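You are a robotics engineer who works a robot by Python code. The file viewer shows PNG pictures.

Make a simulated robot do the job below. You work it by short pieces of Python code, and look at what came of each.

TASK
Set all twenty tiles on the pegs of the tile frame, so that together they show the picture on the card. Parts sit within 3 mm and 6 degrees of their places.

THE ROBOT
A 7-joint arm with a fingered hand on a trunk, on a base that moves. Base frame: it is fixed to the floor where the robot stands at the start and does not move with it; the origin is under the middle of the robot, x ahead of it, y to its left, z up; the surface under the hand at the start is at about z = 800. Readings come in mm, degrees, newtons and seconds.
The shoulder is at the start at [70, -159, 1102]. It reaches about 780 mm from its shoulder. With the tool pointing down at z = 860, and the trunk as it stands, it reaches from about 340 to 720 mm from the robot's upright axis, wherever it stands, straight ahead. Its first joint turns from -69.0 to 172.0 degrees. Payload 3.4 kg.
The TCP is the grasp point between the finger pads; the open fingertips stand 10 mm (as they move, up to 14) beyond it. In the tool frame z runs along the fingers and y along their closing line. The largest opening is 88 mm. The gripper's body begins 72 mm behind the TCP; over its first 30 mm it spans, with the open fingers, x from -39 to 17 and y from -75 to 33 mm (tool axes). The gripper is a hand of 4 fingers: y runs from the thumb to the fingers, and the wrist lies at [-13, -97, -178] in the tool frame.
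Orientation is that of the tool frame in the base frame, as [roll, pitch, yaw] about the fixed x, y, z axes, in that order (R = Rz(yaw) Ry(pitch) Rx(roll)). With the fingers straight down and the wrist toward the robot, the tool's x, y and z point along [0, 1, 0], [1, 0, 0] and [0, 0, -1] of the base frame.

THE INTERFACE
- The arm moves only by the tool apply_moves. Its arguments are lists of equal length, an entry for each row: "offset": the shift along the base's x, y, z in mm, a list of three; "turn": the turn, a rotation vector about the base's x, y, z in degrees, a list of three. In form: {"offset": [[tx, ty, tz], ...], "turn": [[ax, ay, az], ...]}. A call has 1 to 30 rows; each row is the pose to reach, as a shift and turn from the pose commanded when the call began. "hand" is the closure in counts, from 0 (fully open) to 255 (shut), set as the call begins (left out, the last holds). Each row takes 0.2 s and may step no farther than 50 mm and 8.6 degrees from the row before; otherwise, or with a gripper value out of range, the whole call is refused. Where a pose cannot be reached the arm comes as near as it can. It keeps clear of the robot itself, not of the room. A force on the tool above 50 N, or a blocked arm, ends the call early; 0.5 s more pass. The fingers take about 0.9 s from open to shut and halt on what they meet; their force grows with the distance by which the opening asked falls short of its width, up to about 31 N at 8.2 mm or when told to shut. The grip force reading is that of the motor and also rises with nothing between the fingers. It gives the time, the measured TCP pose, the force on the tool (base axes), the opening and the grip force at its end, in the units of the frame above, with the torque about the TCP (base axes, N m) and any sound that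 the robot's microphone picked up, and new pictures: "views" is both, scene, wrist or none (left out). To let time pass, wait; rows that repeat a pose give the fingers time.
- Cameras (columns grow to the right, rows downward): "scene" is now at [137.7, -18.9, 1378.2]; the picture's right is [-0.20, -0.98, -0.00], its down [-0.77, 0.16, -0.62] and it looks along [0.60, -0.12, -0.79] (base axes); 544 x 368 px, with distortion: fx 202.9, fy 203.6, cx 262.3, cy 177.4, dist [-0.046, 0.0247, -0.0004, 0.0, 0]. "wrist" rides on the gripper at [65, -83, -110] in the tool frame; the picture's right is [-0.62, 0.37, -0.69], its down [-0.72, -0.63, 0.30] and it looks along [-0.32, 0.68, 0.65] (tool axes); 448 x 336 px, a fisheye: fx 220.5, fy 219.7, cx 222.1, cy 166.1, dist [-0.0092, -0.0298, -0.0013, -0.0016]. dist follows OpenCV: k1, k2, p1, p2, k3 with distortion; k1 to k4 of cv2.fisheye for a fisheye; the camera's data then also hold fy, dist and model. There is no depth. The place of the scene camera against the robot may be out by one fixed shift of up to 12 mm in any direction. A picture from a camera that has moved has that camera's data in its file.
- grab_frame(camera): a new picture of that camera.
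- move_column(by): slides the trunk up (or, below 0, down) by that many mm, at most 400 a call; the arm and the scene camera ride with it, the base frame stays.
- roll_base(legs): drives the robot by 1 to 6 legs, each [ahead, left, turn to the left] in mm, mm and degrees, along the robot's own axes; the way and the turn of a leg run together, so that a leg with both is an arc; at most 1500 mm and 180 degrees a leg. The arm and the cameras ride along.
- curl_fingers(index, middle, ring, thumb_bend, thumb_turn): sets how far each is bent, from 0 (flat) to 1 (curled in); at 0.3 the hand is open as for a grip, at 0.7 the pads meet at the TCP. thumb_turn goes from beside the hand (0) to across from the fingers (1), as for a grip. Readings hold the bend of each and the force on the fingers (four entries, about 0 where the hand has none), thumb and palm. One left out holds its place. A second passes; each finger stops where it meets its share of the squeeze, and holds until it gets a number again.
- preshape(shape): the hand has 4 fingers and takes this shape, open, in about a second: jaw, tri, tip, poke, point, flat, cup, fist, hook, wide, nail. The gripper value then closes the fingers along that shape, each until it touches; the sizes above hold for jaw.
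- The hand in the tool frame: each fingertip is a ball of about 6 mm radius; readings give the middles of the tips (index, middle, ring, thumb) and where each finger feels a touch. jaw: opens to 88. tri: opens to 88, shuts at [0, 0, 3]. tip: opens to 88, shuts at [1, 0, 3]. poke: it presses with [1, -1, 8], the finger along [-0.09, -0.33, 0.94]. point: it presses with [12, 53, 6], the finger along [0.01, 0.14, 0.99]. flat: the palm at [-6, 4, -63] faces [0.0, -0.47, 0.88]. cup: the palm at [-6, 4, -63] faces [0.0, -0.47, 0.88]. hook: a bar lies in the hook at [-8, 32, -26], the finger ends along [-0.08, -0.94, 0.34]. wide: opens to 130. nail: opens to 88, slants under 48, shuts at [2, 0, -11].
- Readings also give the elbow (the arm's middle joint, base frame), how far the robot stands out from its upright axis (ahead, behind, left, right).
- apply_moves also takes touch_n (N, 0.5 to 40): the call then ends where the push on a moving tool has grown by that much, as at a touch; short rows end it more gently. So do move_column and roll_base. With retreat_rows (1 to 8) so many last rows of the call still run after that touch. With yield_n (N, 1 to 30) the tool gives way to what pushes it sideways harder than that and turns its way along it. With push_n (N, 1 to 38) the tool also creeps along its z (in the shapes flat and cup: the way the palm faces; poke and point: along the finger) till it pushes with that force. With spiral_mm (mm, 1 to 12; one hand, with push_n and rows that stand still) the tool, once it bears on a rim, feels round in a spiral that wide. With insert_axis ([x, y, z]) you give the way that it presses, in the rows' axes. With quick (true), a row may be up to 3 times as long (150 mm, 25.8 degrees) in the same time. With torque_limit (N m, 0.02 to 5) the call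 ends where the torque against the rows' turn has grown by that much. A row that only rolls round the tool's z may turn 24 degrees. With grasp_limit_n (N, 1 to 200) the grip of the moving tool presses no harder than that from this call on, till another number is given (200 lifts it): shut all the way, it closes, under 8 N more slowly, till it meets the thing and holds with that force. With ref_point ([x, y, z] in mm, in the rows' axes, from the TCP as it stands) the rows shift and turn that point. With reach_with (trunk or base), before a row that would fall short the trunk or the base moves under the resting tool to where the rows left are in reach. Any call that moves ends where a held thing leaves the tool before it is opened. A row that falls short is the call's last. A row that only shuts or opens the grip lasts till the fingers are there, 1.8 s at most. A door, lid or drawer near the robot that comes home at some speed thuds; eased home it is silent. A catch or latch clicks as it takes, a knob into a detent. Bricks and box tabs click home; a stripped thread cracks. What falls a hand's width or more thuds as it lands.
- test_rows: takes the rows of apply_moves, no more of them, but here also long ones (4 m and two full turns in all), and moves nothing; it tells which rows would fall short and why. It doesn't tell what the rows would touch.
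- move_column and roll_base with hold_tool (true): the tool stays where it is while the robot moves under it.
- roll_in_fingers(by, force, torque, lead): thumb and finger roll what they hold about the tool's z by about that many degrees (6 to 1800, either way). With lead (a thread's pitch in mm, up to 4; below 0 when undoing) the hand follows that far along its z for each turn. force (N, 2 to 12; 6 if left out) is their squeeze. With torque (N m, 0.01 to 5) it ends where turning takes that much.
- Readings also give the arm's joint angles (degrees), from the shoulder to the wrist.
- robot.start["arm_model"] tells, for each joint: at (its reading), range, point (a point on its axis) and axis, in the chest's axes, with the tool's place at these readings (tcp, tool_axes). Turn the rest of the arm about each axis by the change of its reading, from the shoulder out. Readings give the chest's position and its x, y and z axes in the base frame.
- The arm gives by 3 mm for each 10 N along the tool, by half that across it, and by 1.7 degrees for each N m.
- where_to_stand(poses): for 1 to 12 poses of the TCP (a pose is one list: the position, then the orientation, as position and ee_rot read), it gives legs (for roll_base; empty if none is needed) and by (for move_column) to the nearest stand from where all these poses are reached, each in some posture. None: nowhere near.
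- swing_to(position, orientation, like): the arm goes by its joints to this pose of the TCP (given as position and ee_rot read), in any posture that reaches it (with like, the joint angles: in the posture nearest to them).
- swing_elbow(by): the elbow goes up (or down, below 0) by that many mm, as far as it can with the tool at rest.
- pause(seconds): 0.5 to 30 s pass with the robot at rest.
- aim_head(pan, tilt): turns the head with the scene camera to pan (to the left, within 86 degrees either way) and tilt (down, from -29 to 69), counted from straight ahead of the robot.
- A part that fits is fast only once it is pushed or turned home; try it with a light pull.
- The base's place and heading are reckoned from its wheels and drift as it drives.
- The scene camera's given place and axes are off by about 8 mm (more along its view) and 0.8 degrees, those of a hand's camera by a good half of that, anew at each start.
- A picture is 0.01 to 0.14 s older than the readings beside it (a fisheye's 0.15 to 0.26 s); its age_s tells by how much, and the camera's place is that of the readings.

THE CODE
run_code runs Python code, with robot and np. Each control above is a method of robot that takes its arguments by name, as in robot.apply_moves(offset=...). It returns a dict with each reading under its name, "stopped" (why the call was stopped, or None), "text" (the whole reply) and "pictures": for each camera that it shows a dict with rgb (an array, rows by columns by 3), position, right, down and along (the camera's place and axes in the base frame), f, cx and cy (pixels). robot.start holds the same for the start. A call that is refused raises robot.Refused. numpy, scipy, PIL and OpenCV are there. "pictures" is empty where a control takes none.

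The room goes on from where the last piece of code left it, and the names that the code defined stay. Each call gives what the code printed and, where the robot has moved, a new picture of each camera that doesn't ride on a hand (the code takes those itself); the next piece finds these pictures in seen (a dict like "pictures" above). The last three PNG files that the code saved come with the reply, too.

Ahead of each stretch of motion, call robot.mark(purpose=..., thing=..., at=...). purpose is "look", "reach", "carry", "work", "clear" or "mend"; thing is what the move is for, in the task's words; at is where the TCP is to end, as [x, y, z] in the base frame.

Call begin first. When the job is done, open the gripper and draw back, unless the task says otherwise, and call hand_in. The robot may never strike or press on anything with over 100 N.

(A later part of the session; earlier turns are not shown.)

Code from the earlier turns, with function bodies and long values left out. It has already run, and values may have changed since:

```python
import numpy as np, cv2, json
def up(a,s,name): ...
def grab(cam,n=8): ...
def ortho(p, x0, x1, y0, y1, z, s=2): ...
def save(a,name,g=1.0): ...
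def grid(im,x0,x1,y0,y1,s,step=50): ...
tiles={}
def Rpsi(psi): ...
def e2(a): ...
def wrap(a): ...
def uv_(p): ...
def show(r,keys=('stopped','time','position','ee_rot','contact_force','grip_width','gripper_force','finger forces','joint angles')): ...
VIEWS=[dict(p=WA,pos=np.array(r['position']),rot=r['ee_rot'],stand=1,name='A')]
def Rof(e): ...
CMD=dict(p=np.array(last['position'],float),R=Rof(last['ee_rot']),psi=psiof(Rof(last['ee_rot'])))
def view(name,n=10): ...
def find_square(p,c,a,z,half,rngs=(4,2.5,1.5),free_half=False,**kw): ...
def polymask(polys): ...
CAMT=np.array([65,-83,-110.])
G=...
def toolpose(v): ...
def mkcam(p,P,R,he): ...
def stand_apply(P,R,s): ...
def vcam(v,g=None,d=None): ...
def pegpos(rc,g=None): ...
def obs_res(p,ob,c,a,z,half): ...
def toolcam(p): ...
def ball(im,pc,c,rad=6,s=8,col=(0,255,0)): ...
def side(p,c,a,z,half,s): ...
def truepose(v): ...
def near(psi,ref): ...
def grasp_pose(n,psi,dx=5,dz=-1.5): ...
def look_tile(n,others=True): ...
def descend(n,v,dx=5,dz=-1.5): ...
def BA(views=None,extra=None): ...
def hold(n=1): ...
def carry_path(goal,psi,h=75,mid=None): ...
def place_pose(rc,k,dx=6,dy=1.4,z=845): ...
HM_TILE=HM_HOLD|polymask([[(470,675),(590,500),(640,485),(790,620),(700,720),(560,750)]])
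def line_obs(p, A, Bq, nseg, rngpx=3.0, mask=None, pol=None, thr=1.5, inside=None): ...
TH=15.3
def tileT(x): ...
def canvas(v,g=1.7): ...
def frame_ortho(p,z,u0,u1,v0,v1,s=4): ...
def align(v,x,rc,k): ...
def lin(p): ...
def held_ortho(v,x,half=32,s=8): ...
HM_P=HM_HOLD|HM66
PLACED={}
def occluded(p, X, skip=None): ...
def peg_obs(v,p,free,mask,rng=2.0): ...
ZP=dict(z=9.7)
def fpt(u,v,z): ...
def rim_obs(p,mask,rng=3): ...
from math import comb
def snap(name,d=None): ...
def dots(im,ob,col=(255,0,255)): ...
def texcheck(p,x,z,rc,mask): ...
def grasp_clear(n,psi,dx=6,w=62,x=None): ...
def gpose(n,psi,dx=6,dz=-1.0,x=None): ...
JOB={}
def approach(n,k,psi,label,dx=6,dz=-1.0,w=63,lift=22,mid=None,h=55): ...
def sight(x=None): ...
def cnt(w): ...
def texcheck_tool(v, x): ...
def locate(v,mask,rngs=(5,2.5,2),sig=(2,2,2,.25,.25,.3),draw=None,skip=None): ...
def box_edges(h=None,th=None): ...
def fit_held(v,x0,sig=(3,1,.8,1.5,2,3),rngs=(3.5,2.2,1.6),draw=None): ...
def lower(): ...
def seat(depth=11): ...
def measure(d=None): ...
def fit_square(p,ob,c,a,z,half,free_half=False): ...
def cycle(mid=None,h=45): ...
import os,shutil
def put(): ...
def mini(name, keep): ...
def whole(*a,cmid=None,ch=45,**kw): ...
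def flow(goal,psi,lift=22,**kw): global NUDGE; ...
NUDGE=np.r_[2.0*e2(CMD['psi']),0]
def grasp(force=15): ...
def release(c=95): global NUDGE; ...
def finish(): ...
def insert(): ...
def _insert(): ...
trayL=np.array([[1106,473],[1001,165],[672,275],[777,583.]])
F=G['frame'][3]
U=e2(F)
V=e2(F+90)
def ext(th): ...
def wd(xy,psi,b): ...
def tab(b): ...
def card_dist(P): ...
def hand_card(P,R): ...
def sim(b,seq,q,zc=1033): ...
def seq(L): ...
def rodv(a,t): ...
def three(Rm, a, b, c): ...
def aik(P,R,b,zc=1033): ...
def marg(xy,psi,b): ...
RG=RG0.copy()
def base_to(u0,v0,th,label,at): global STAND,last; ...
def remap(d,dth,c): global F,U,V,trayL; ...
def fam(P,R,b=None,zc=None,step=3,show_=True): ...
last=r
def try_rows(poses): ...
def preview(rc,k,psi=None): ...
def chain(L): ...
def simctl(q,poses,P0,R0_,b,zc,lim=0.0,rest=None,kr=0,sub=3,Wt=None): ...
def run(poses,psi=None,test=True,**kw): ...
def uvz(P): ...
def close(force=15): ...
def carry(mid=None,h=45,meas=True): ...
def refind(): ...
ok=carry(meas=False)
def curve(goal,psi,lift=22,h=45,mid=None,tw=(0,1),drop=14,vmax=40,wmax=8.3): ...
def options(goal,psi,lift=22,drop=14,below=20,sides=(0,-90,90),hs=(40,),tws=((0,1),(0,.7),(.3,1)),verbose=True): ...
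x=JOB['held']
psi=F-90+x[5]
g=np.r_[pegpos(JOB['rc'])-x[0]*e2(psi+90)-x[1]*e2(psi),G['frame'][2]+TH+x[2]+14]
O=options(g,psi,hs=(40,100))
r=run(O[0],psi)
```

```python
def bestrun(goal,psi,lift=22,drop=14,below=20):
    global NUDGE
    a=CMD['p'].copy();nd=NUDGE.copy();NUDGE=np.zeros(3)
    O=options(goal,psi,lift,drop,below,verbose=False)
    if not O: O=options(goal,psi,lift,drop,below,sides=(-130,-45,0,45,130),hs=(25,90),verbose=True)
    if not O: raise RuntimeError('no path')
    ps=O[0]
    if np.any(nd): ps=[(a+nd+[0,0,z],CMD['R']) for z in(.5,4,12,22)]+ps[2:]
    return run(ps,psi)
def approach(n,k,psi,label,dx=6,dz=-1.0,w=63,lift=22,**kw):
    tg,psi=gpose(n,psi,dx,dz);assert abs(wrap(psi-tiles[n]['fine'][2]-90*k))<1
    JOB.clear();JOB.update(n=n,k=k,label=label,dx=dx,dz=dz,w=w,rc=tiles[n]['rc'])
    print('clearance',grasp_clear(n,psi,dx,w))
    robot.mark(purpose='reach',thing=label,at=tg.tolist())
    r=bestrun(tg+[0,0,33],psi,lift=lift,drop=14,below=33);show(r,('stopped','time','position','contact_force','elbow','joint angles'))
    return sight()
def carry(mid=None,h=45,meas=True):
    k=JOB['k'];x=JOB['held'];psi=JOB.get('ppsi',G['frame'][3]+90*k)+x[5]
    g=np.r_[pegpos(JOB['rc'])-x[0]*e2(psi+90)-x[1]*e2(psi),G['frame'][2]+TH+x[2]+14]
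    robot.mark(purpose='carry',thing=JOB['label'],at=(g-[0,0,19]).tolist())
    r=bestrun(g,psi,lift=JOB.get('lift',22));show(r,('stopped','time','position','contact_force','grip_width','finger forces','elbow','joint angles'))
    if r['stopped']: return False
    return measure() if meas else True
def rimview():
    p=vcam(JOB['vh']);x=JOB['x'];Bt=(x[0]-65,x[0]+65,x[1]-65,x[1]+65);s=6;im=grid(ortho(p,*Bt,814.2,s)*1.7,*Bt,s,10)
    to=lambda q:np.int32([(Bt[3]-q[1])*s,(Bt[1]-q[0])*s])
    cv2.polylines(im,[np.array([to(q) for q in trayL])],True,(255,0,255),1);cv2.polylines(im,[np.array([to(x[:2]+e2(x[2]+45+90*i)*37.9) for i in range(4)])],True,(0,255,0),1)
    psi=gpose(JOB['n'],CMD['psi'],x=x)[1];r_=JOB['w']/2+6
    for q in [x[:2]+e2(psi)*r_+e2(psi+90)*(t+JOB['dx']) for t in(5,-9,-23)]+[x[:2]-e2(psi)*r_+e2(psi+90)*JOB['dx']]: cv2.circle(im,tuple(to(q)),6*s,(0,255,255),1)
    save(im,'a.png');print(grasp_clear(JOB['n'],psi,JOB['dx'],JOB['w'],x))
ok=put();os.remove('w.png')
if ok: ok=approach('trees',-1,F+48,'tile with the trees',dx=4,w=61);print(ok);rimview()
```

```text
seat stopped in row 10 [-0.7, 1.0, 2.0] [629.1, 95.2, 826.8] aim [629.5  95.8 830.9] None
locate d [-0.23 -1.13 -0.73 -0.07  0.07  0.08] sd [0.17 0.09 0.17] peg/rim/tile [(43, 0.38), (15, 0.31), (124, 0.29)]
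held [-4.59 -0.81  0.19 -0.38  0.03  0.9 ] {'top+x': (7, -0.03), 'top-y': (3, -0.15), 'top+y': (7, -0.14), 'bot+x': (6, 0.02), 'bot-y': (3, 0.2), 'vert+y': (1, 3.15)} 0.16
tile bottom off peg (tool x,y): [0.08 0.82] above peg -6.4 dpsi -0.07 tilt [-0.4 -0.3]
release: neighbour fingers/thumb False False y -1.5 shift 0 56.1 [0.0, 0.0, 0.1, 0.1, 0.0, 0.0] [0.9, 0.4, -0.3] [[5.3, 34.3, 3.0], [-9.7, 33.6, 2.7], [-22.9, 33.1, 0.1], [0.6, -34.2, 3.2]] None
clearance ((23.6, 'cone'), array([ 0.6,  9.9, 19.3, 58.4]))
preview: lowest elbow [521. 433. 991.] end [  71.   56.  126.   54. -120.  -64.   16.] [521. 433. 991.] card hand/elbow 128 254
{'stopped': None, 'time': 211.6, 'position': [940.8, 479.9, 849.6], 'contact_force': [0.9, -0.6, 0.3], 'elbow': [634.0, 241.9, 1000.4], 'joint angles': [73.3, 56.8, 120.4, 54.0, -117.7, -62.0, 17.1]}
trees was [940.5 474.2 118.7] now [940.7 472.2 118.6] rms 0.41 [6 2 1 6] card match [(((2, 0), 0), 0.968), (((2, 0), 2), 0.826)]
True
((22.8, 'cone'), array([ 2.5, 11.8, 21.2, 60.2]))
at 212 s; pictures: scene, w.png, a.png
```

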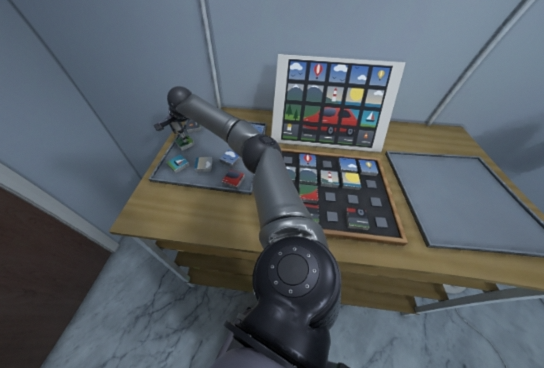

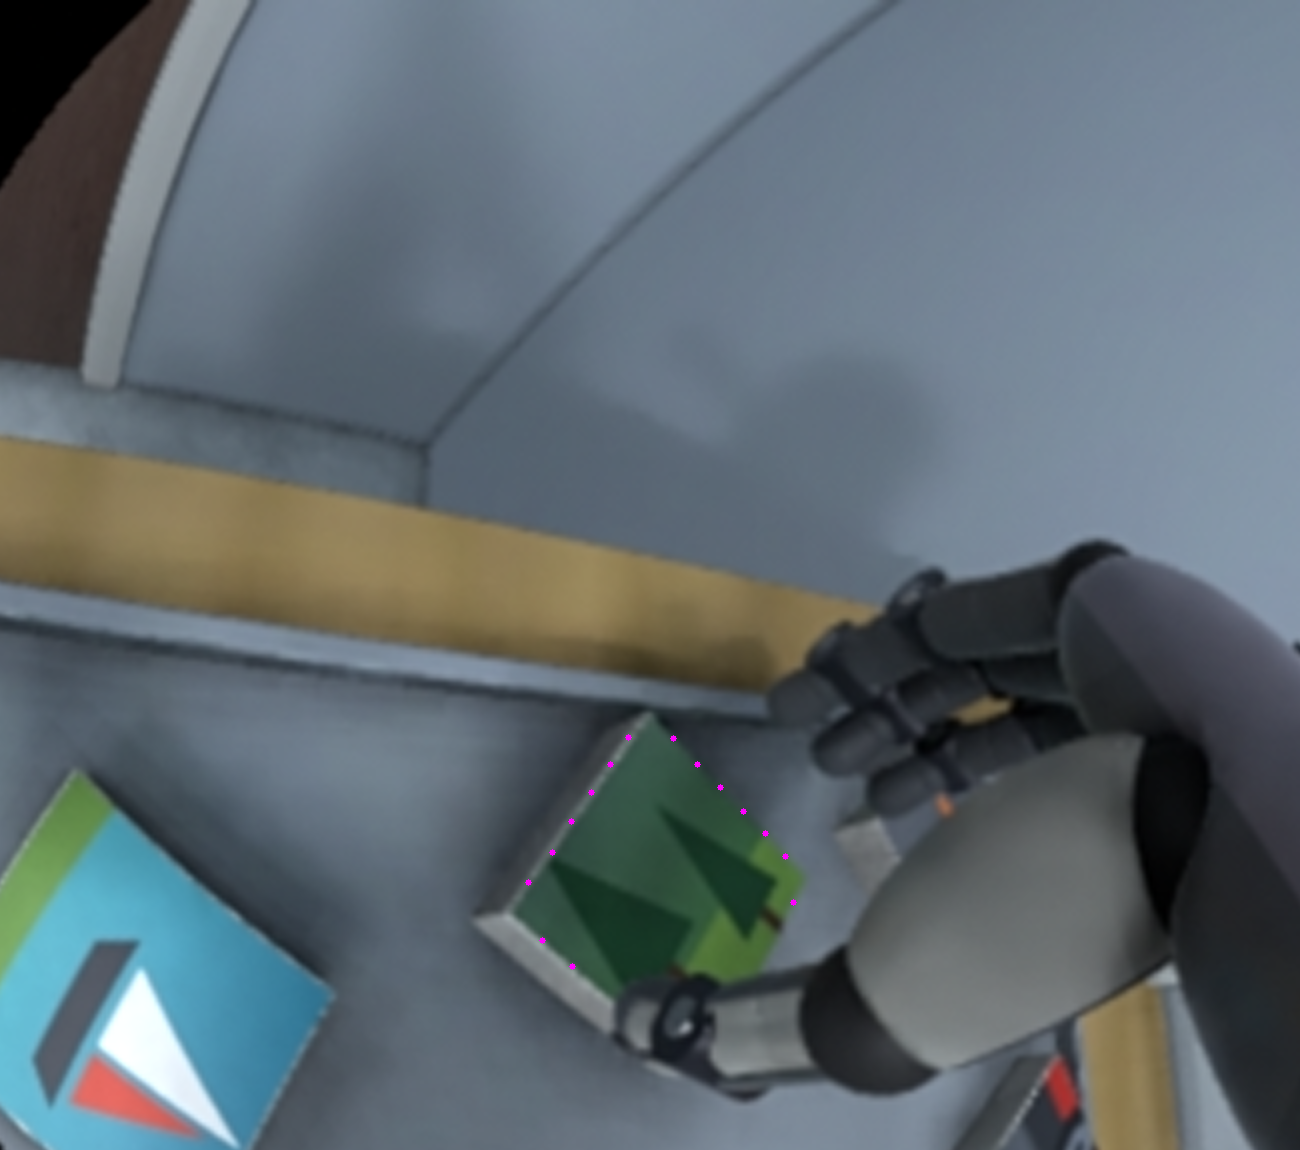

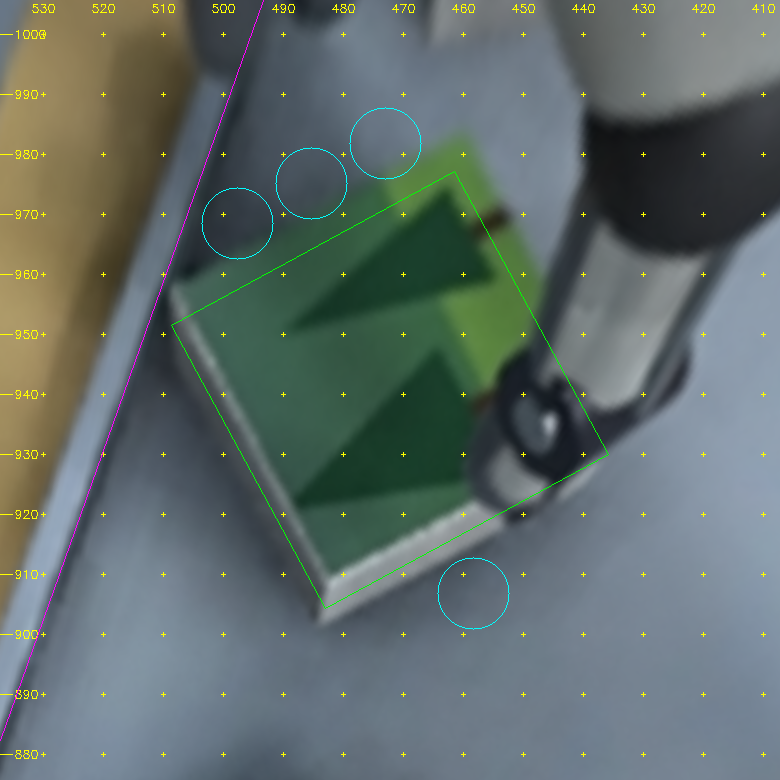

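```python
JOB['dx']=3
ok=cycle();print(ok,JOB.get('vp',{}).get('poff'));os.remove('g.png')
```

```text
before closing: card match [(((2, 0), 0), 0.889), (((2, 0), 2), 0.756)] 0.89
open fit [-3.5  0.2  3. ] 0.45
grip 48.0 [6.9, 3.4, 2.1, 0.0, 12.2, 0.1] [[4.9, 26.4, 2.9], [-10.2, 26.4, 2.9], [-22.4, 25.5, 1.4], [0.3, -27.9, 2.6]] [-0.2, -0.7, -0.5]
held [-3.27 -1.91  1.05  0.84  0.02  0.45] {'top+x': (7, -0.01), 'top-y': (3, 0.15), 'top+y': (7, -0.13), 'bot+x': (6, -1.59), 'bot-y': (3, -0.15), 'vert+y': (1, -0.01)} 0.33
preview: lowest elbow [523. 426. 994.] end [  56.  117.  111.  125.  -90. -110.  169.] [ 472.  185. 1102.] card hand/elbow 141 261
{'stopped': None, 'time': 219.6, 'position': [646.6, 158.4, 846.8], 'contact_force': [-0.1, 0.1, 0.0], 'grip_width': 46.2, 'finger forces': [8.7, 4.6, 2.0, 0.0, 15.0, 0.1], 'elbow': [503.3, 33.7, 1136.7], 'joint angles': [42.2, 120.0, 120.5, 125.5, -85.9, -103.4, 169.1]}
locate d [ 0.43 -0.8   0.23  0.02  0.06 -0.04] sd [0.21 0.18 0.24] peg/rim/tile [(56, 0.31), (45, 0.31), (130, 0.28)]
held [-3.19 -1.8   1.67  0.21  3.46  1.45] {'top+x': (7, -0.01), 'top-y': (3, -0.29), 'top+y': (7, -0.23), 'bot+x': (6, 0.08), 'bot-y': (3, 0.42), 'vert+y': (1, 0.46)} 0.34
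tile bottom off peg (tool x,y): [-0.83  0.75] above peg 13.24 dpsi 0.48 tilt [0.4 3.4]
seat stopped in row 10 [1.6, -0.7, 1.5] [648.9, 158.8, 828.3] aim [649.7 158.6 833.6] None
locate d [ 0.45 -0.95 -0.17 -0.01  0.06 -0.13] sd [0.21 0.19 0.23] peg/rim/tile [(45, 0.26), (38, 0.38), (130, 0.25)]
held [-3.01 -1.71  1.86 -0.21  0.37  0.42] {'top+x': (7, 0.07), 'top-y': (3, -0.09), 'top+y': (7, -0.18), 'bot+x': (6, -0.14), 'bot-y': (3, 0.48), 'vert+y': (1, 3.11)} 0.27
tile bottom off peg (tool x,y): [ 0.7  -0.24] above peg -5.56 dpsi -0.16 tilt [-0.2  0.1]
release: neighbour fingers/thumb True False y -1.4 shift -3.0 57.4 [0.3, 2.3, 0.2, 0.0, 0.1, 0.0] [-0.2, -0.1, 0.8] [[5.1, 33.7, 4.8], [-9.0, 33.3, 2.8], [-22.6, 33.2, 0.1], [-0.4, -34.9, 2.8]] [[6.5, 28.3, 4.8], [-9.2, 36.2, 2.6], None, None]
False {(0, 4): (array([-0.2990116 ,  0.05031366]), 16), (3, 3): (array([ 0.2334172 , -0.20321316]), 6), (1, 1): (array([ 0.31545351, -0.70326347]), 16), (1, 0): (array([ 0.49554856, -0.2407868 ]), 16), (0, 1): (array([-0.27446206,  0.10046424]), 16), (0, 3): (array([-0.54789668, -0.03339925]), 16), (1, 3): (array([ 0.14715234, -0.40962733]), 16), (3, 0): (array([-0.06599525,  0.46260915]), 7), (1, 2): (array([-0.48028642, -0.57818606]), 16)}
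at 223 s; pictures: scene, w.png
```

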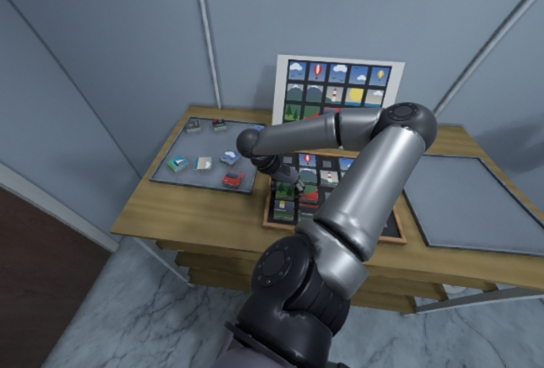

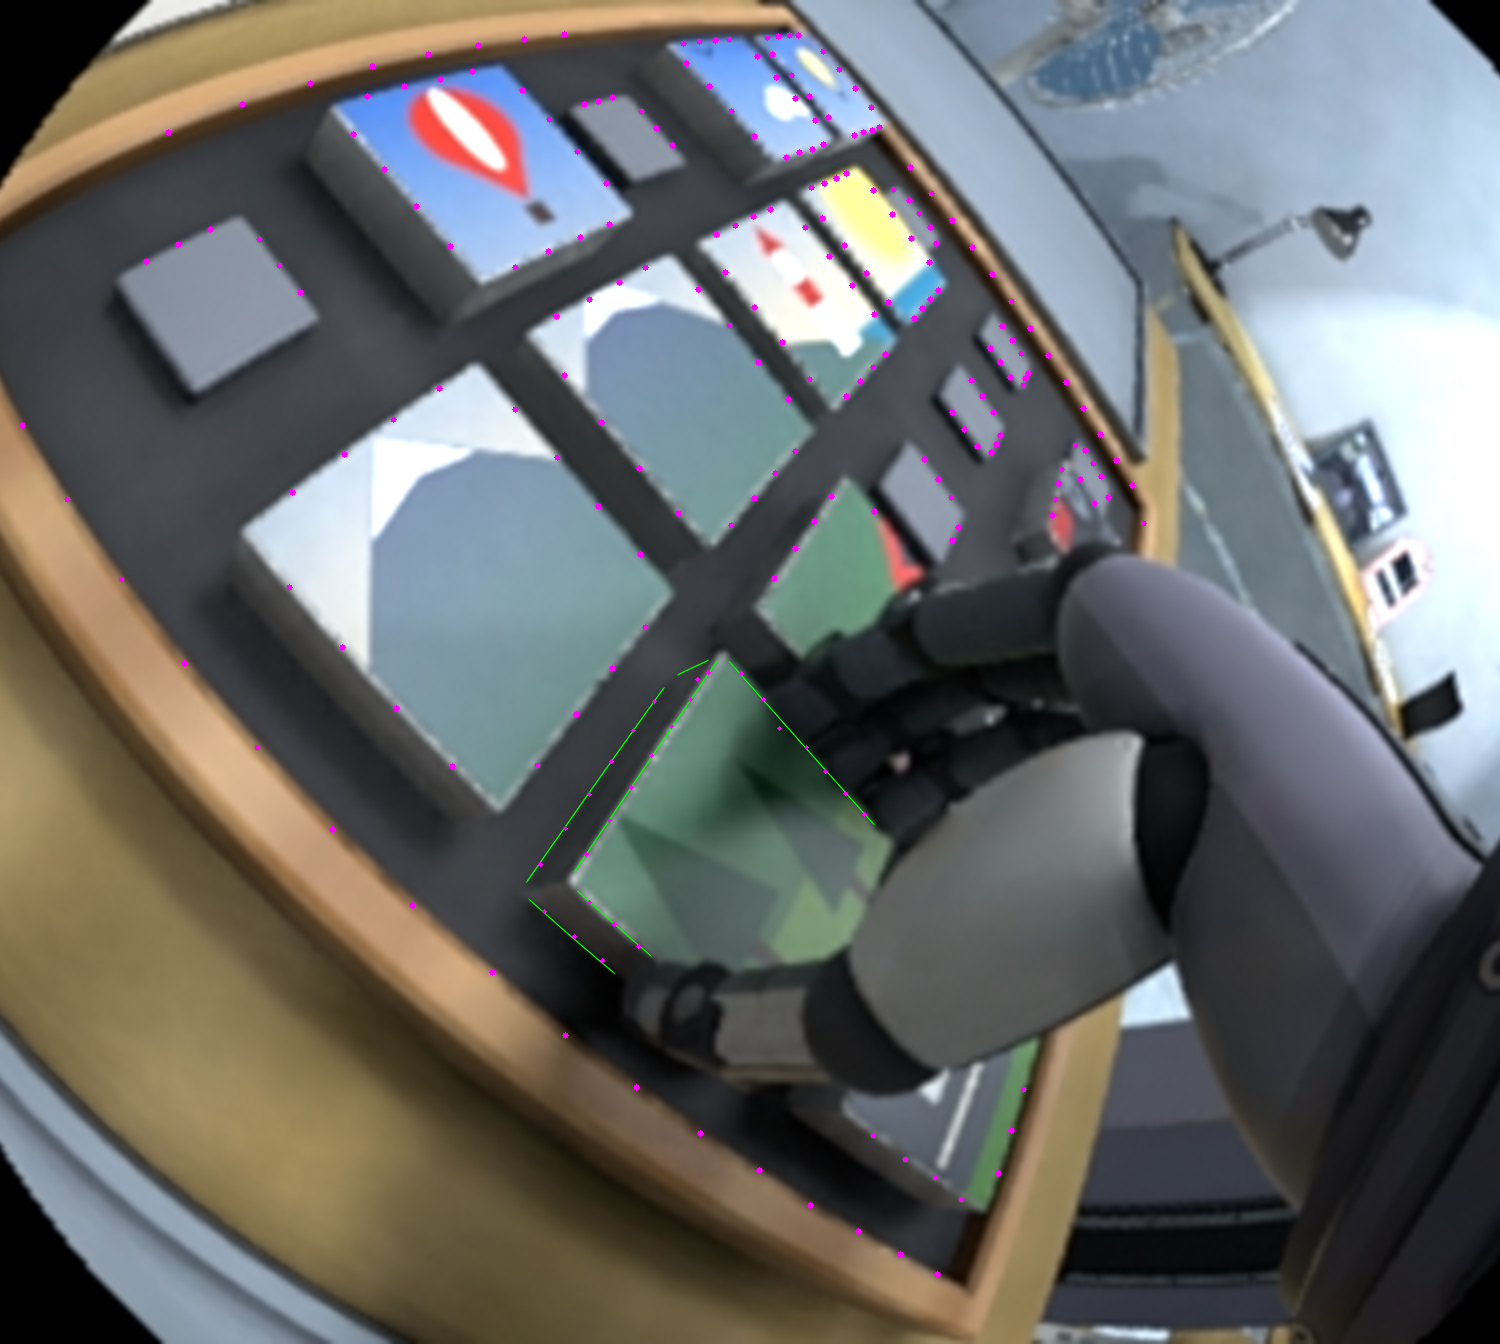

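```python
def audit(v,mask,rcs=None,draw=None):
    # each seated tile's place, heading and height, fitted on its own
    p=vcam(v);zt=G['frame'][2]+ZP['z'];a=G['frame'][3];out={}
    for rc in rcs or PLACED:
        o=find_square(lin(p),pegpos(rc),a,zt,G['th'],mask=mask,rngs=(2.5,1.8),nseg=5,thr=2)
        if o is None: continue
        nb=np.bincount([k[0] for k in o[2]],minlength=4)
        if (nb>0).sum()<3: continue
        d=o[0][:2]-pegpos(rc);out[rc]=(round(float(d@U),1),round(float(d@V),1),round(float(o[0][2]-a),1),round(float(o[1]),2))
        if draw is not None: dots(draw,[k[1] for k in o[2]],(0,255,0))
    return out
a=CMD['p'].copy();nd=np.r_[.3*e2(CMD['psi']),0]
r=run([(a+nd+[0,0,z],CMD['R']) for z in(1,3,6,11,20,28)],test=False);show(r)
v=snap('trees_u',JOB['vp']['d']);im=canvas(v,1.5);locate(v,HM_P,rngs=(3,2));print(audit(v,HM_P,draw=im));save(im[:,100:1600],'w.png')
```

```text
{'stopped': None, 'time': 224.9, 'position': [651.1, 160.7, 857.1], 'ee_rot': [-179.8, 0.2, -18.1], 'contact_force': [0.0, 0.1, -0.1], 'grip_width': 55.3, 'gripper_force': 0.0, 'finger forces': [0.0, 0.0, 0.0, 0.0, 0.1, 0.0], 'joint angles': [43.2, 119.8, 121.9, 125.1, -85.4, -105.7, 168.3]}
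locate d [-0.57 -0.8  -2.76 -0.19  0.02 -0.01] sd [0.22 0.18 0.27] peg/rim/tile [(52, 0.4), (46, 0.22), (141, 0.26)]
{(0, 4): (0.0, -1.0, 2.1, 0.14), (1, 1): (0.5, -0.7, -0.2, 0.29), (1, 0): (0.4, 0.1, -0.0, 0.22), (0, 1): (-0.1, 0.0, 0.4, 0.24), (0, 3): (-0.1, -1.0, -0.8, 0.16), (1, 3): (0.4, -1.8, 0.2, 0.08), (1, 2): (-0.2, -1.5, -0.3, 0.23), (2, 1): (1.0, -1.1, 0.5, 0.26), (2, 0): (0.7, 0.4, 0.1, 0.21)}
at 225 s; pictures: scene, w.png
```

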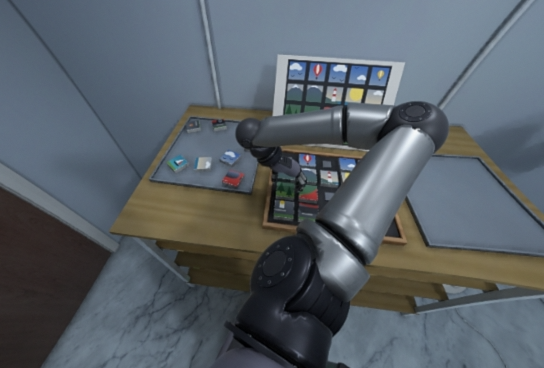

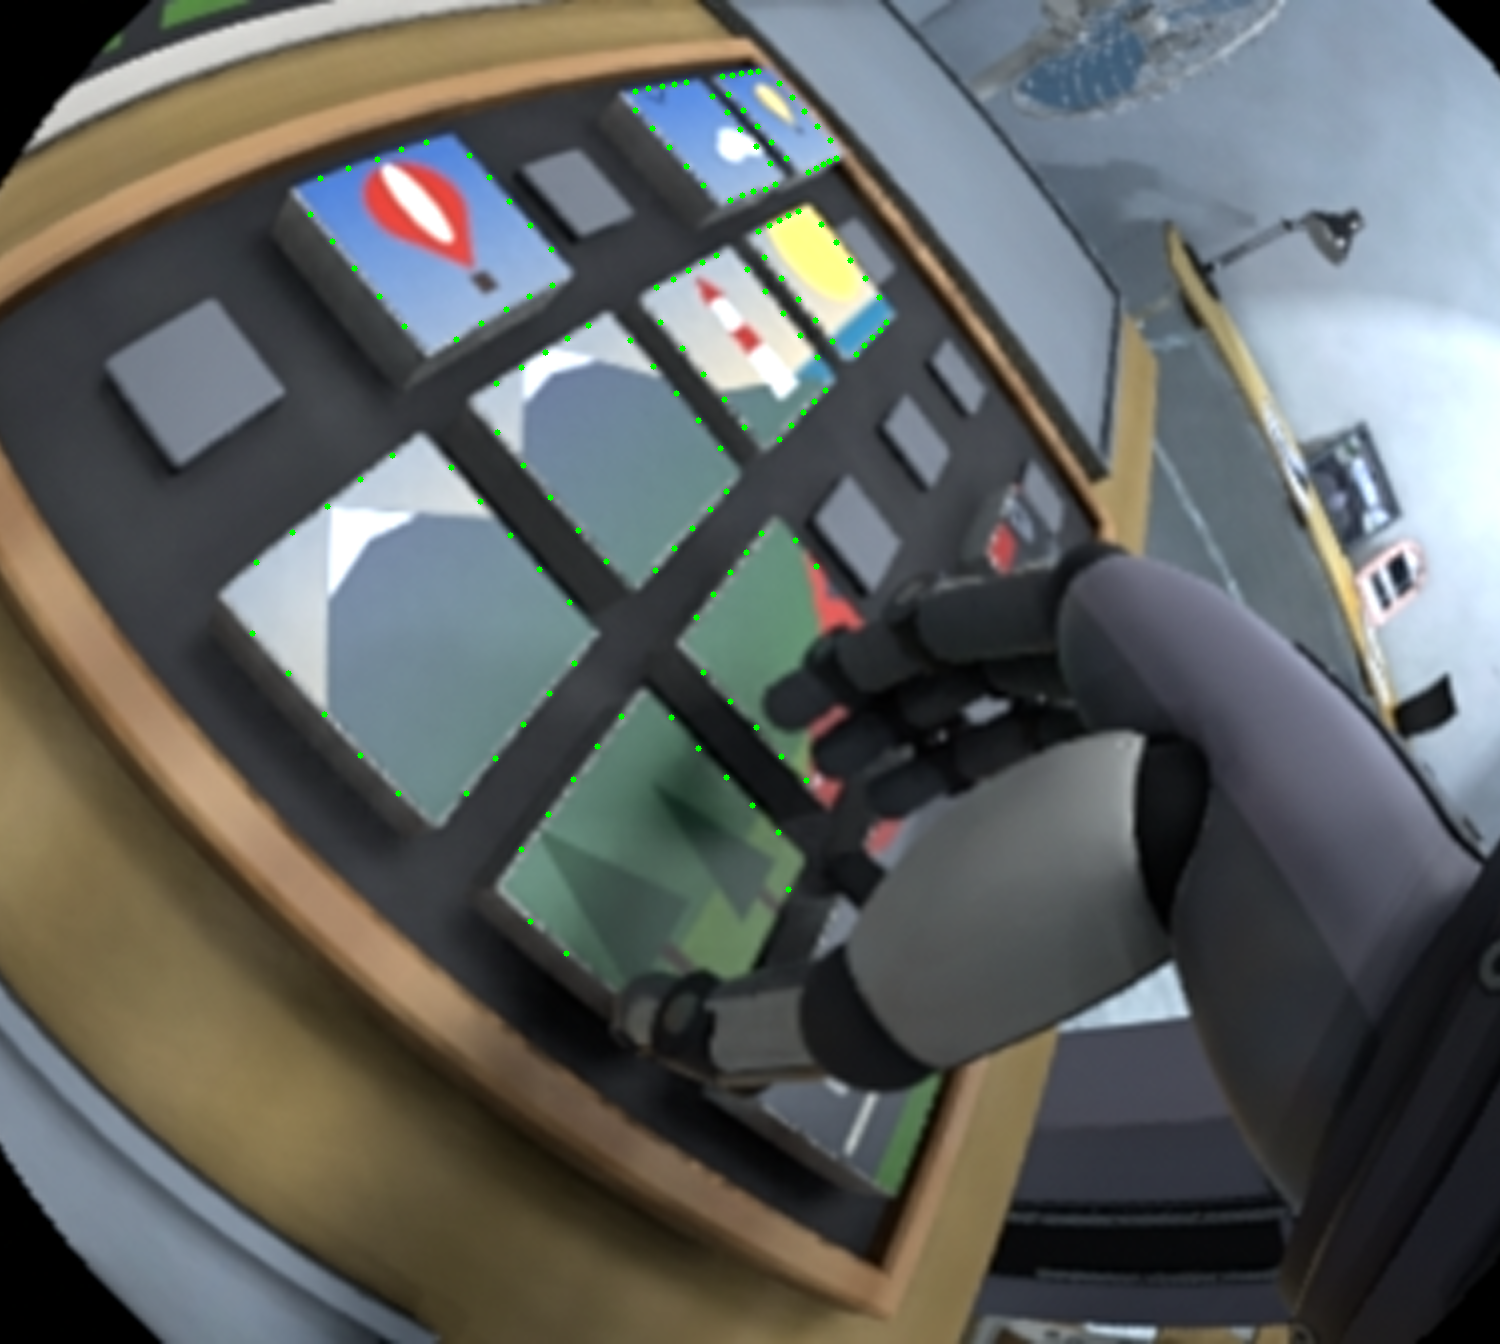

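```python
ok=whole('cloudY',0,F-19,'tile with the left cloud',lift=0,dz=0)
```

```text
clearance ((16.1, 'rear'), array([84.5, 71.3, 58. , 85.3]))
preview: lowest elbow [ 531.  300. 1014.] end [  41.   84.  142.  101. -130. -101.   99.] [ 531.  299. 1015.] card hand/elbow 123 264
{'stopped': None, 'time': 227.8, 'position': [827.0, 316.1, 855.5], 'contact_force': [-0.2, 0.0, -0.2], 'elbow': [592.9, 110.4, 1024.8], 'joint angles': [47.0, 84.1, 134.5, 101.2, -129.9, -100.5, 99.8]}
cloudY was [822.8 310.9 -38.4] now [824.5 314.1 -40.5] rms 0.33 [6 6 3 2] card match [(((0, 0), 0), 0.983), (((0, 3), 2), 0.804)]
clearance now ((17.9, 'rear'), array([86.7, 73.6, 60.5, 86.5]))
before closing: card match [(((0, 0), 0), 0.933), (((1, 2), 2), 0.837)] 0.93
open fit [-7.8 -0.2  1.3] 0.8
grip 49.0 [6.1, 4.0, 1.9, 0.0, 12.0, 0.1] [[5.3, 25.7, 2.7], [-8.6, 26.6, 2.6], [-22.9, 24.8, 0.0], [0.7, -28.2, 3.0]] [0.1, 0.0, -0.8]
held [-8.23 -2.11  1.65 -0.32 -0.48  2.16] {'top+x': (7, 0.03), 'top-y': (2, -0.21), 'top+y': (7, -0.15), 'bot+x': (6, -0.69), 'bot-y': (2, 0.17), 'vert+y': (1, -0.19)} 0.4
preview: lowest elbow [ 532.  305. 1025.] end [  63.  130.   97.  117. -118.  -53.   73.] [ 426.  140. 1120.] card hand/elbow 42 268
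{'stopped': None, 'time': 234.2, 'position': [778.2, 122.1, 847.9], 'contact_force': [-0.3, -0.2, 0.1], 'grip_width': 47.8, 'finger forces': [7.5, 4.6, 2.3, 0.0, 14.5, 0.0], 'elbow': [443.5, -7.5, 1118.9], 'joint angles': [64.4, 129.3, 97.4, 117.1, -118.8, -54.8, 72.5]}
locate d [ 0.24 -0.85 -0.8   0.01 -0.16  0.  ] sd [0.38 0.38 0.5 ] peg/rim/tile [(9, 0.21), (19, 0.28), (53, 0.08)]
held [-8.24 -1.96  1.98 -0.4   0.5   2.35] {'top+x': (7, 0.04), 'top-y': (2, -0.17), 'top+y': (7, -0.31), 'bot+x': (6, -0.03), 'bot-y': (2, 0.33), 'vert+y': (1, -0.21)} 0.24
tile bottom off peg (tool x,y): [-1.55  0.47] above peg 12.91 dpsi 0.23 tilt [-0.7  0.2]
seat stopped in row 10 [-0.2, -0.1, -0.1] [778.8, 124.6, 831.3] aim [778.9 125.2 834.5] None
locate d [ 1.09 -1.09 -1.77 -0.01 -0.13  0.02] sd [0.4  0.45 0.56] peg/rim/tile [(6, 0.11), (13, 0.23), (45, 0.14)]
held [-8.54 -1.64  1.89 -0.31 -2.85  2.31] {'top+x': (7, 0.11), 'top-y': (2, 0.0), 'top+y': (6, -0.23), 'bot+x': (6, -0.05), 'bot-y': (1, 0.14), 'vert+y': (1, 2.24)} 0.29
tile bottom off peg (tool x,y): [-0.76  1.05] above peg -4.11 dpsi -0.22 tilt [-0.5 -3.1]
release: neighbour fingers/thumb False True y -2.5 shift -0.0 56.5 [0.1, 0.1, 0.0, 0.0, 0.1, 0.0] [0.4, 0.7, -0.9] [[5.4, 32.6, 4.2], [-9.5, 31.9, 3.2], [-23.5, 33.1, 0.0], [0.5, -33.8, 3.2]] None
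DONE {(0, 4): (array([ 0.24306598, -0.02772549]), 9), (1, 1): (array([ 0.26854528, -0.55313292]), 6), (1, 0): (array([ 0.23426585, -0.32370136]), 8), (0, 1): (array([-0.33521753, -0.05076101]), 8), (0, 3): (array([-0.05988564,  0.00404155]), 13)}
at 238 s; pictures: scene, sheet.png
```

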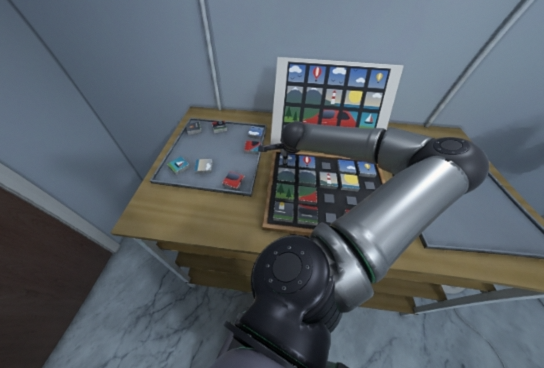

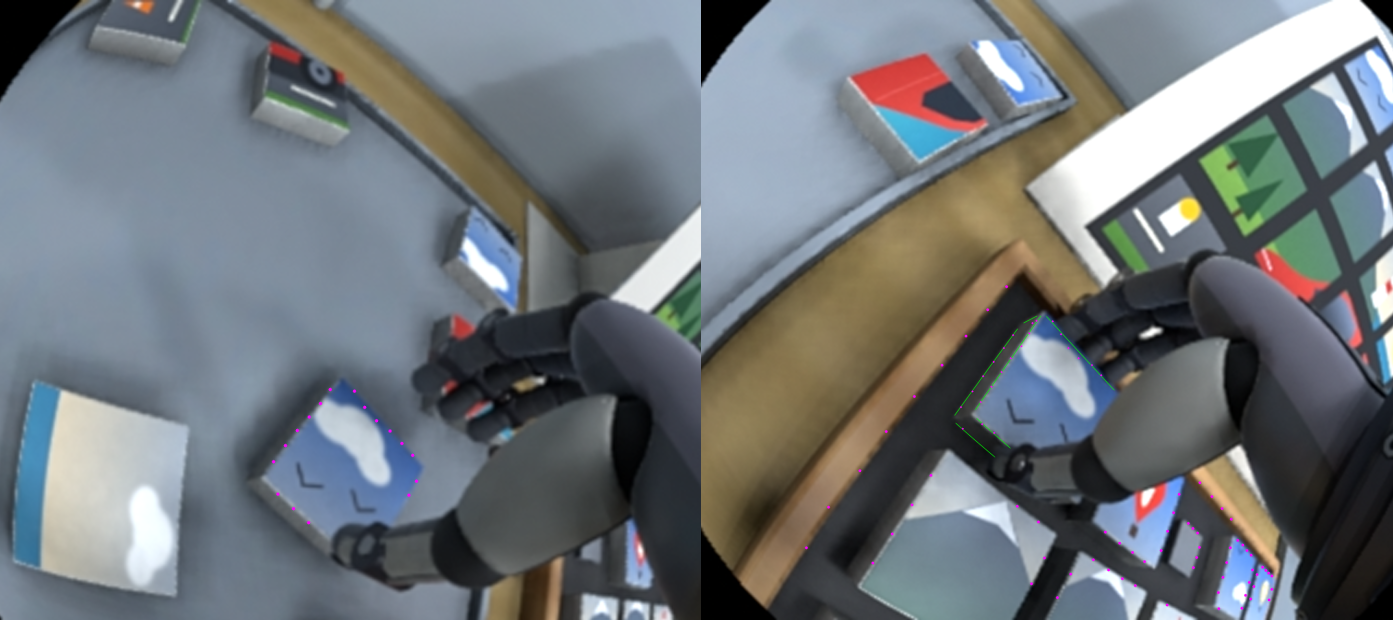

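```python
ok=approach('cloudX',2,F-6,'tile with the middle cloud',dx=7,w=61,dz=0);print(ok);rimview()
```

```text
clearance ((23.5, 'rear'), array([ 9.3, 10.6,  1.9, 32.5]))
preview: lowest elbow [ 532.  306. 1032.] end [  62.   84.  119.   62. -125.  -69.   59.] [ 532.  306. 1032.] card hand/elbow 27 270
{'stopped': 'stopped in row 7: the held thing left the tool; the commanded pose is now the measured one', 'time': 239.6, 'position': [799.9, 184.3, 896.5], 'contact_force': [-0.6, -0.9, -0.6], 'elbow': [487.7, 10.8, 1101.5], 'joint angles': [64.1, 118.9, 111.1, 114.7, -115.8, -71.1, 75.4]}
cloudX was [960.2 193.5 154.4] now [955.8 191.7 150.9] rms 0.58 [6 3 6 6] card match [(((1, 0), 0), 0.833), (((0, 2), 0), 0.819)]
False
((20.7, 'rear'), array([12.3, 10.5, -3.3, 31.4]))
at 240 s; pictures: scene, w.png, a.png
```

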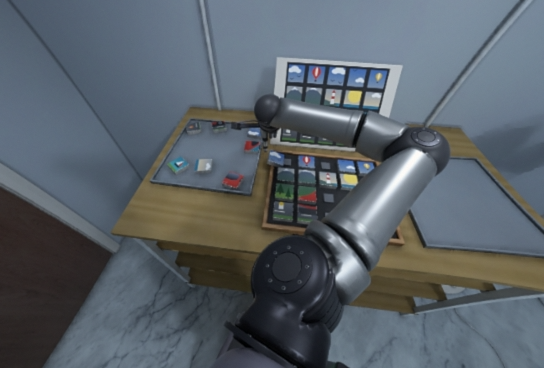

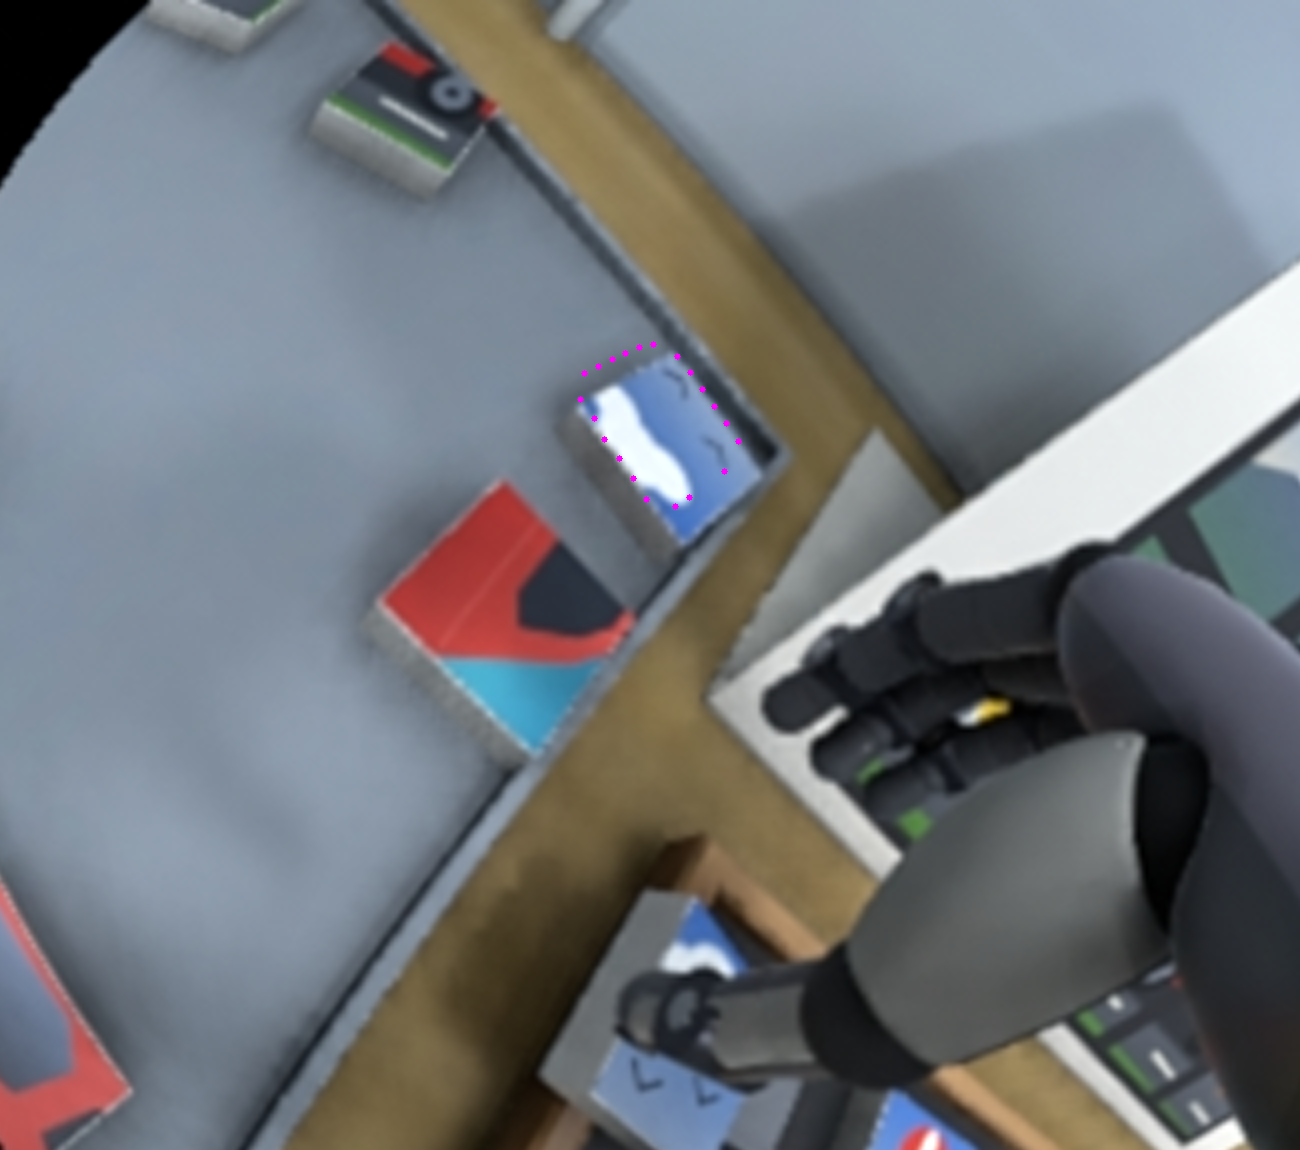

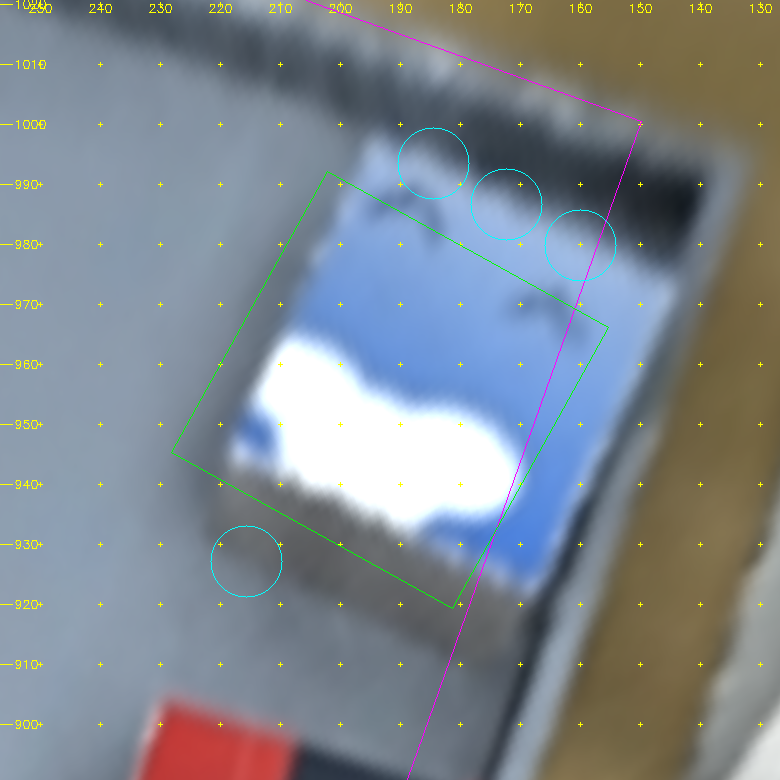

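```python
print(last['text'])
v=VIEWS[-1];print(v['p']['position']-Rof(v['rot'])@CAMT,v['pos'])
S3=grab('scene',16)
up(np.clip(S3['rgb'][110:245,225:400]*1.5,0,255).astype(np.uint8),8,'s.png')
v=snap('mishap');up(np.clip(v['p']['rgb'][150:336,100:380]*1.8,0,255).astype(np.uint8),5,'w.png')
print(v['p']['position']-Rof(v['rot'])@CAMT)
```

```text
time: 239.6
position: [799.9, 184.3, 896.5]
ee_rot: [179.8, 0.1, 70.7]
contact_force: [-0.6, -0.9, -0.6]
wrist_torque: [0.03, -0.07, 0.02]
grip_width: 54.7
gripper_force: 0.0
shape: jaw
bend: [0.46, 0.45, 0.46, 0.45, 1.0]
finger forces: [0.0, 0.0, 0.1, 0.1, 0.0, 0.0]
fingertips: [[6.0, 31.6, 4.2], [-9.8, 33.0, 3.9], [-23.5, 33.1, 0.0], [0.5, -33.8, 3.2]]
joint angles: [64.1, 118.9, 111.1, 114.7, -115.8, -71.1, 75.4]
elbow: [487.7, 10.8, 1101.5]
joints allow a turn about the tool's z of: [60.0, -150.0]
trunk travel left (down, up): [-667.0, 173.0]
robot x, y, heading: [186.7, 298.2, 50.4]
stands out: [352.0, 257.0, 264.0, 607.0]
chest position: [184.3, 294.1, 1044.6]
chest axes: [[0.6374, 0.7705, 0.0026], [-0.7705, 0.6374, 0.0012], [-0.0007, -0.0028, 1.0]]
head pan, tilt: [-62.1, 49.9]
stopped in row 7: the held thing left the tool; the commanded pose is now the measured one
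[799.55070508 185.21287763 896.80400767] [799.9 184.3 896.5]
[799.55070508 185.21287763 896.80400767]
at 240 s; pictures: s.png, w.png
```

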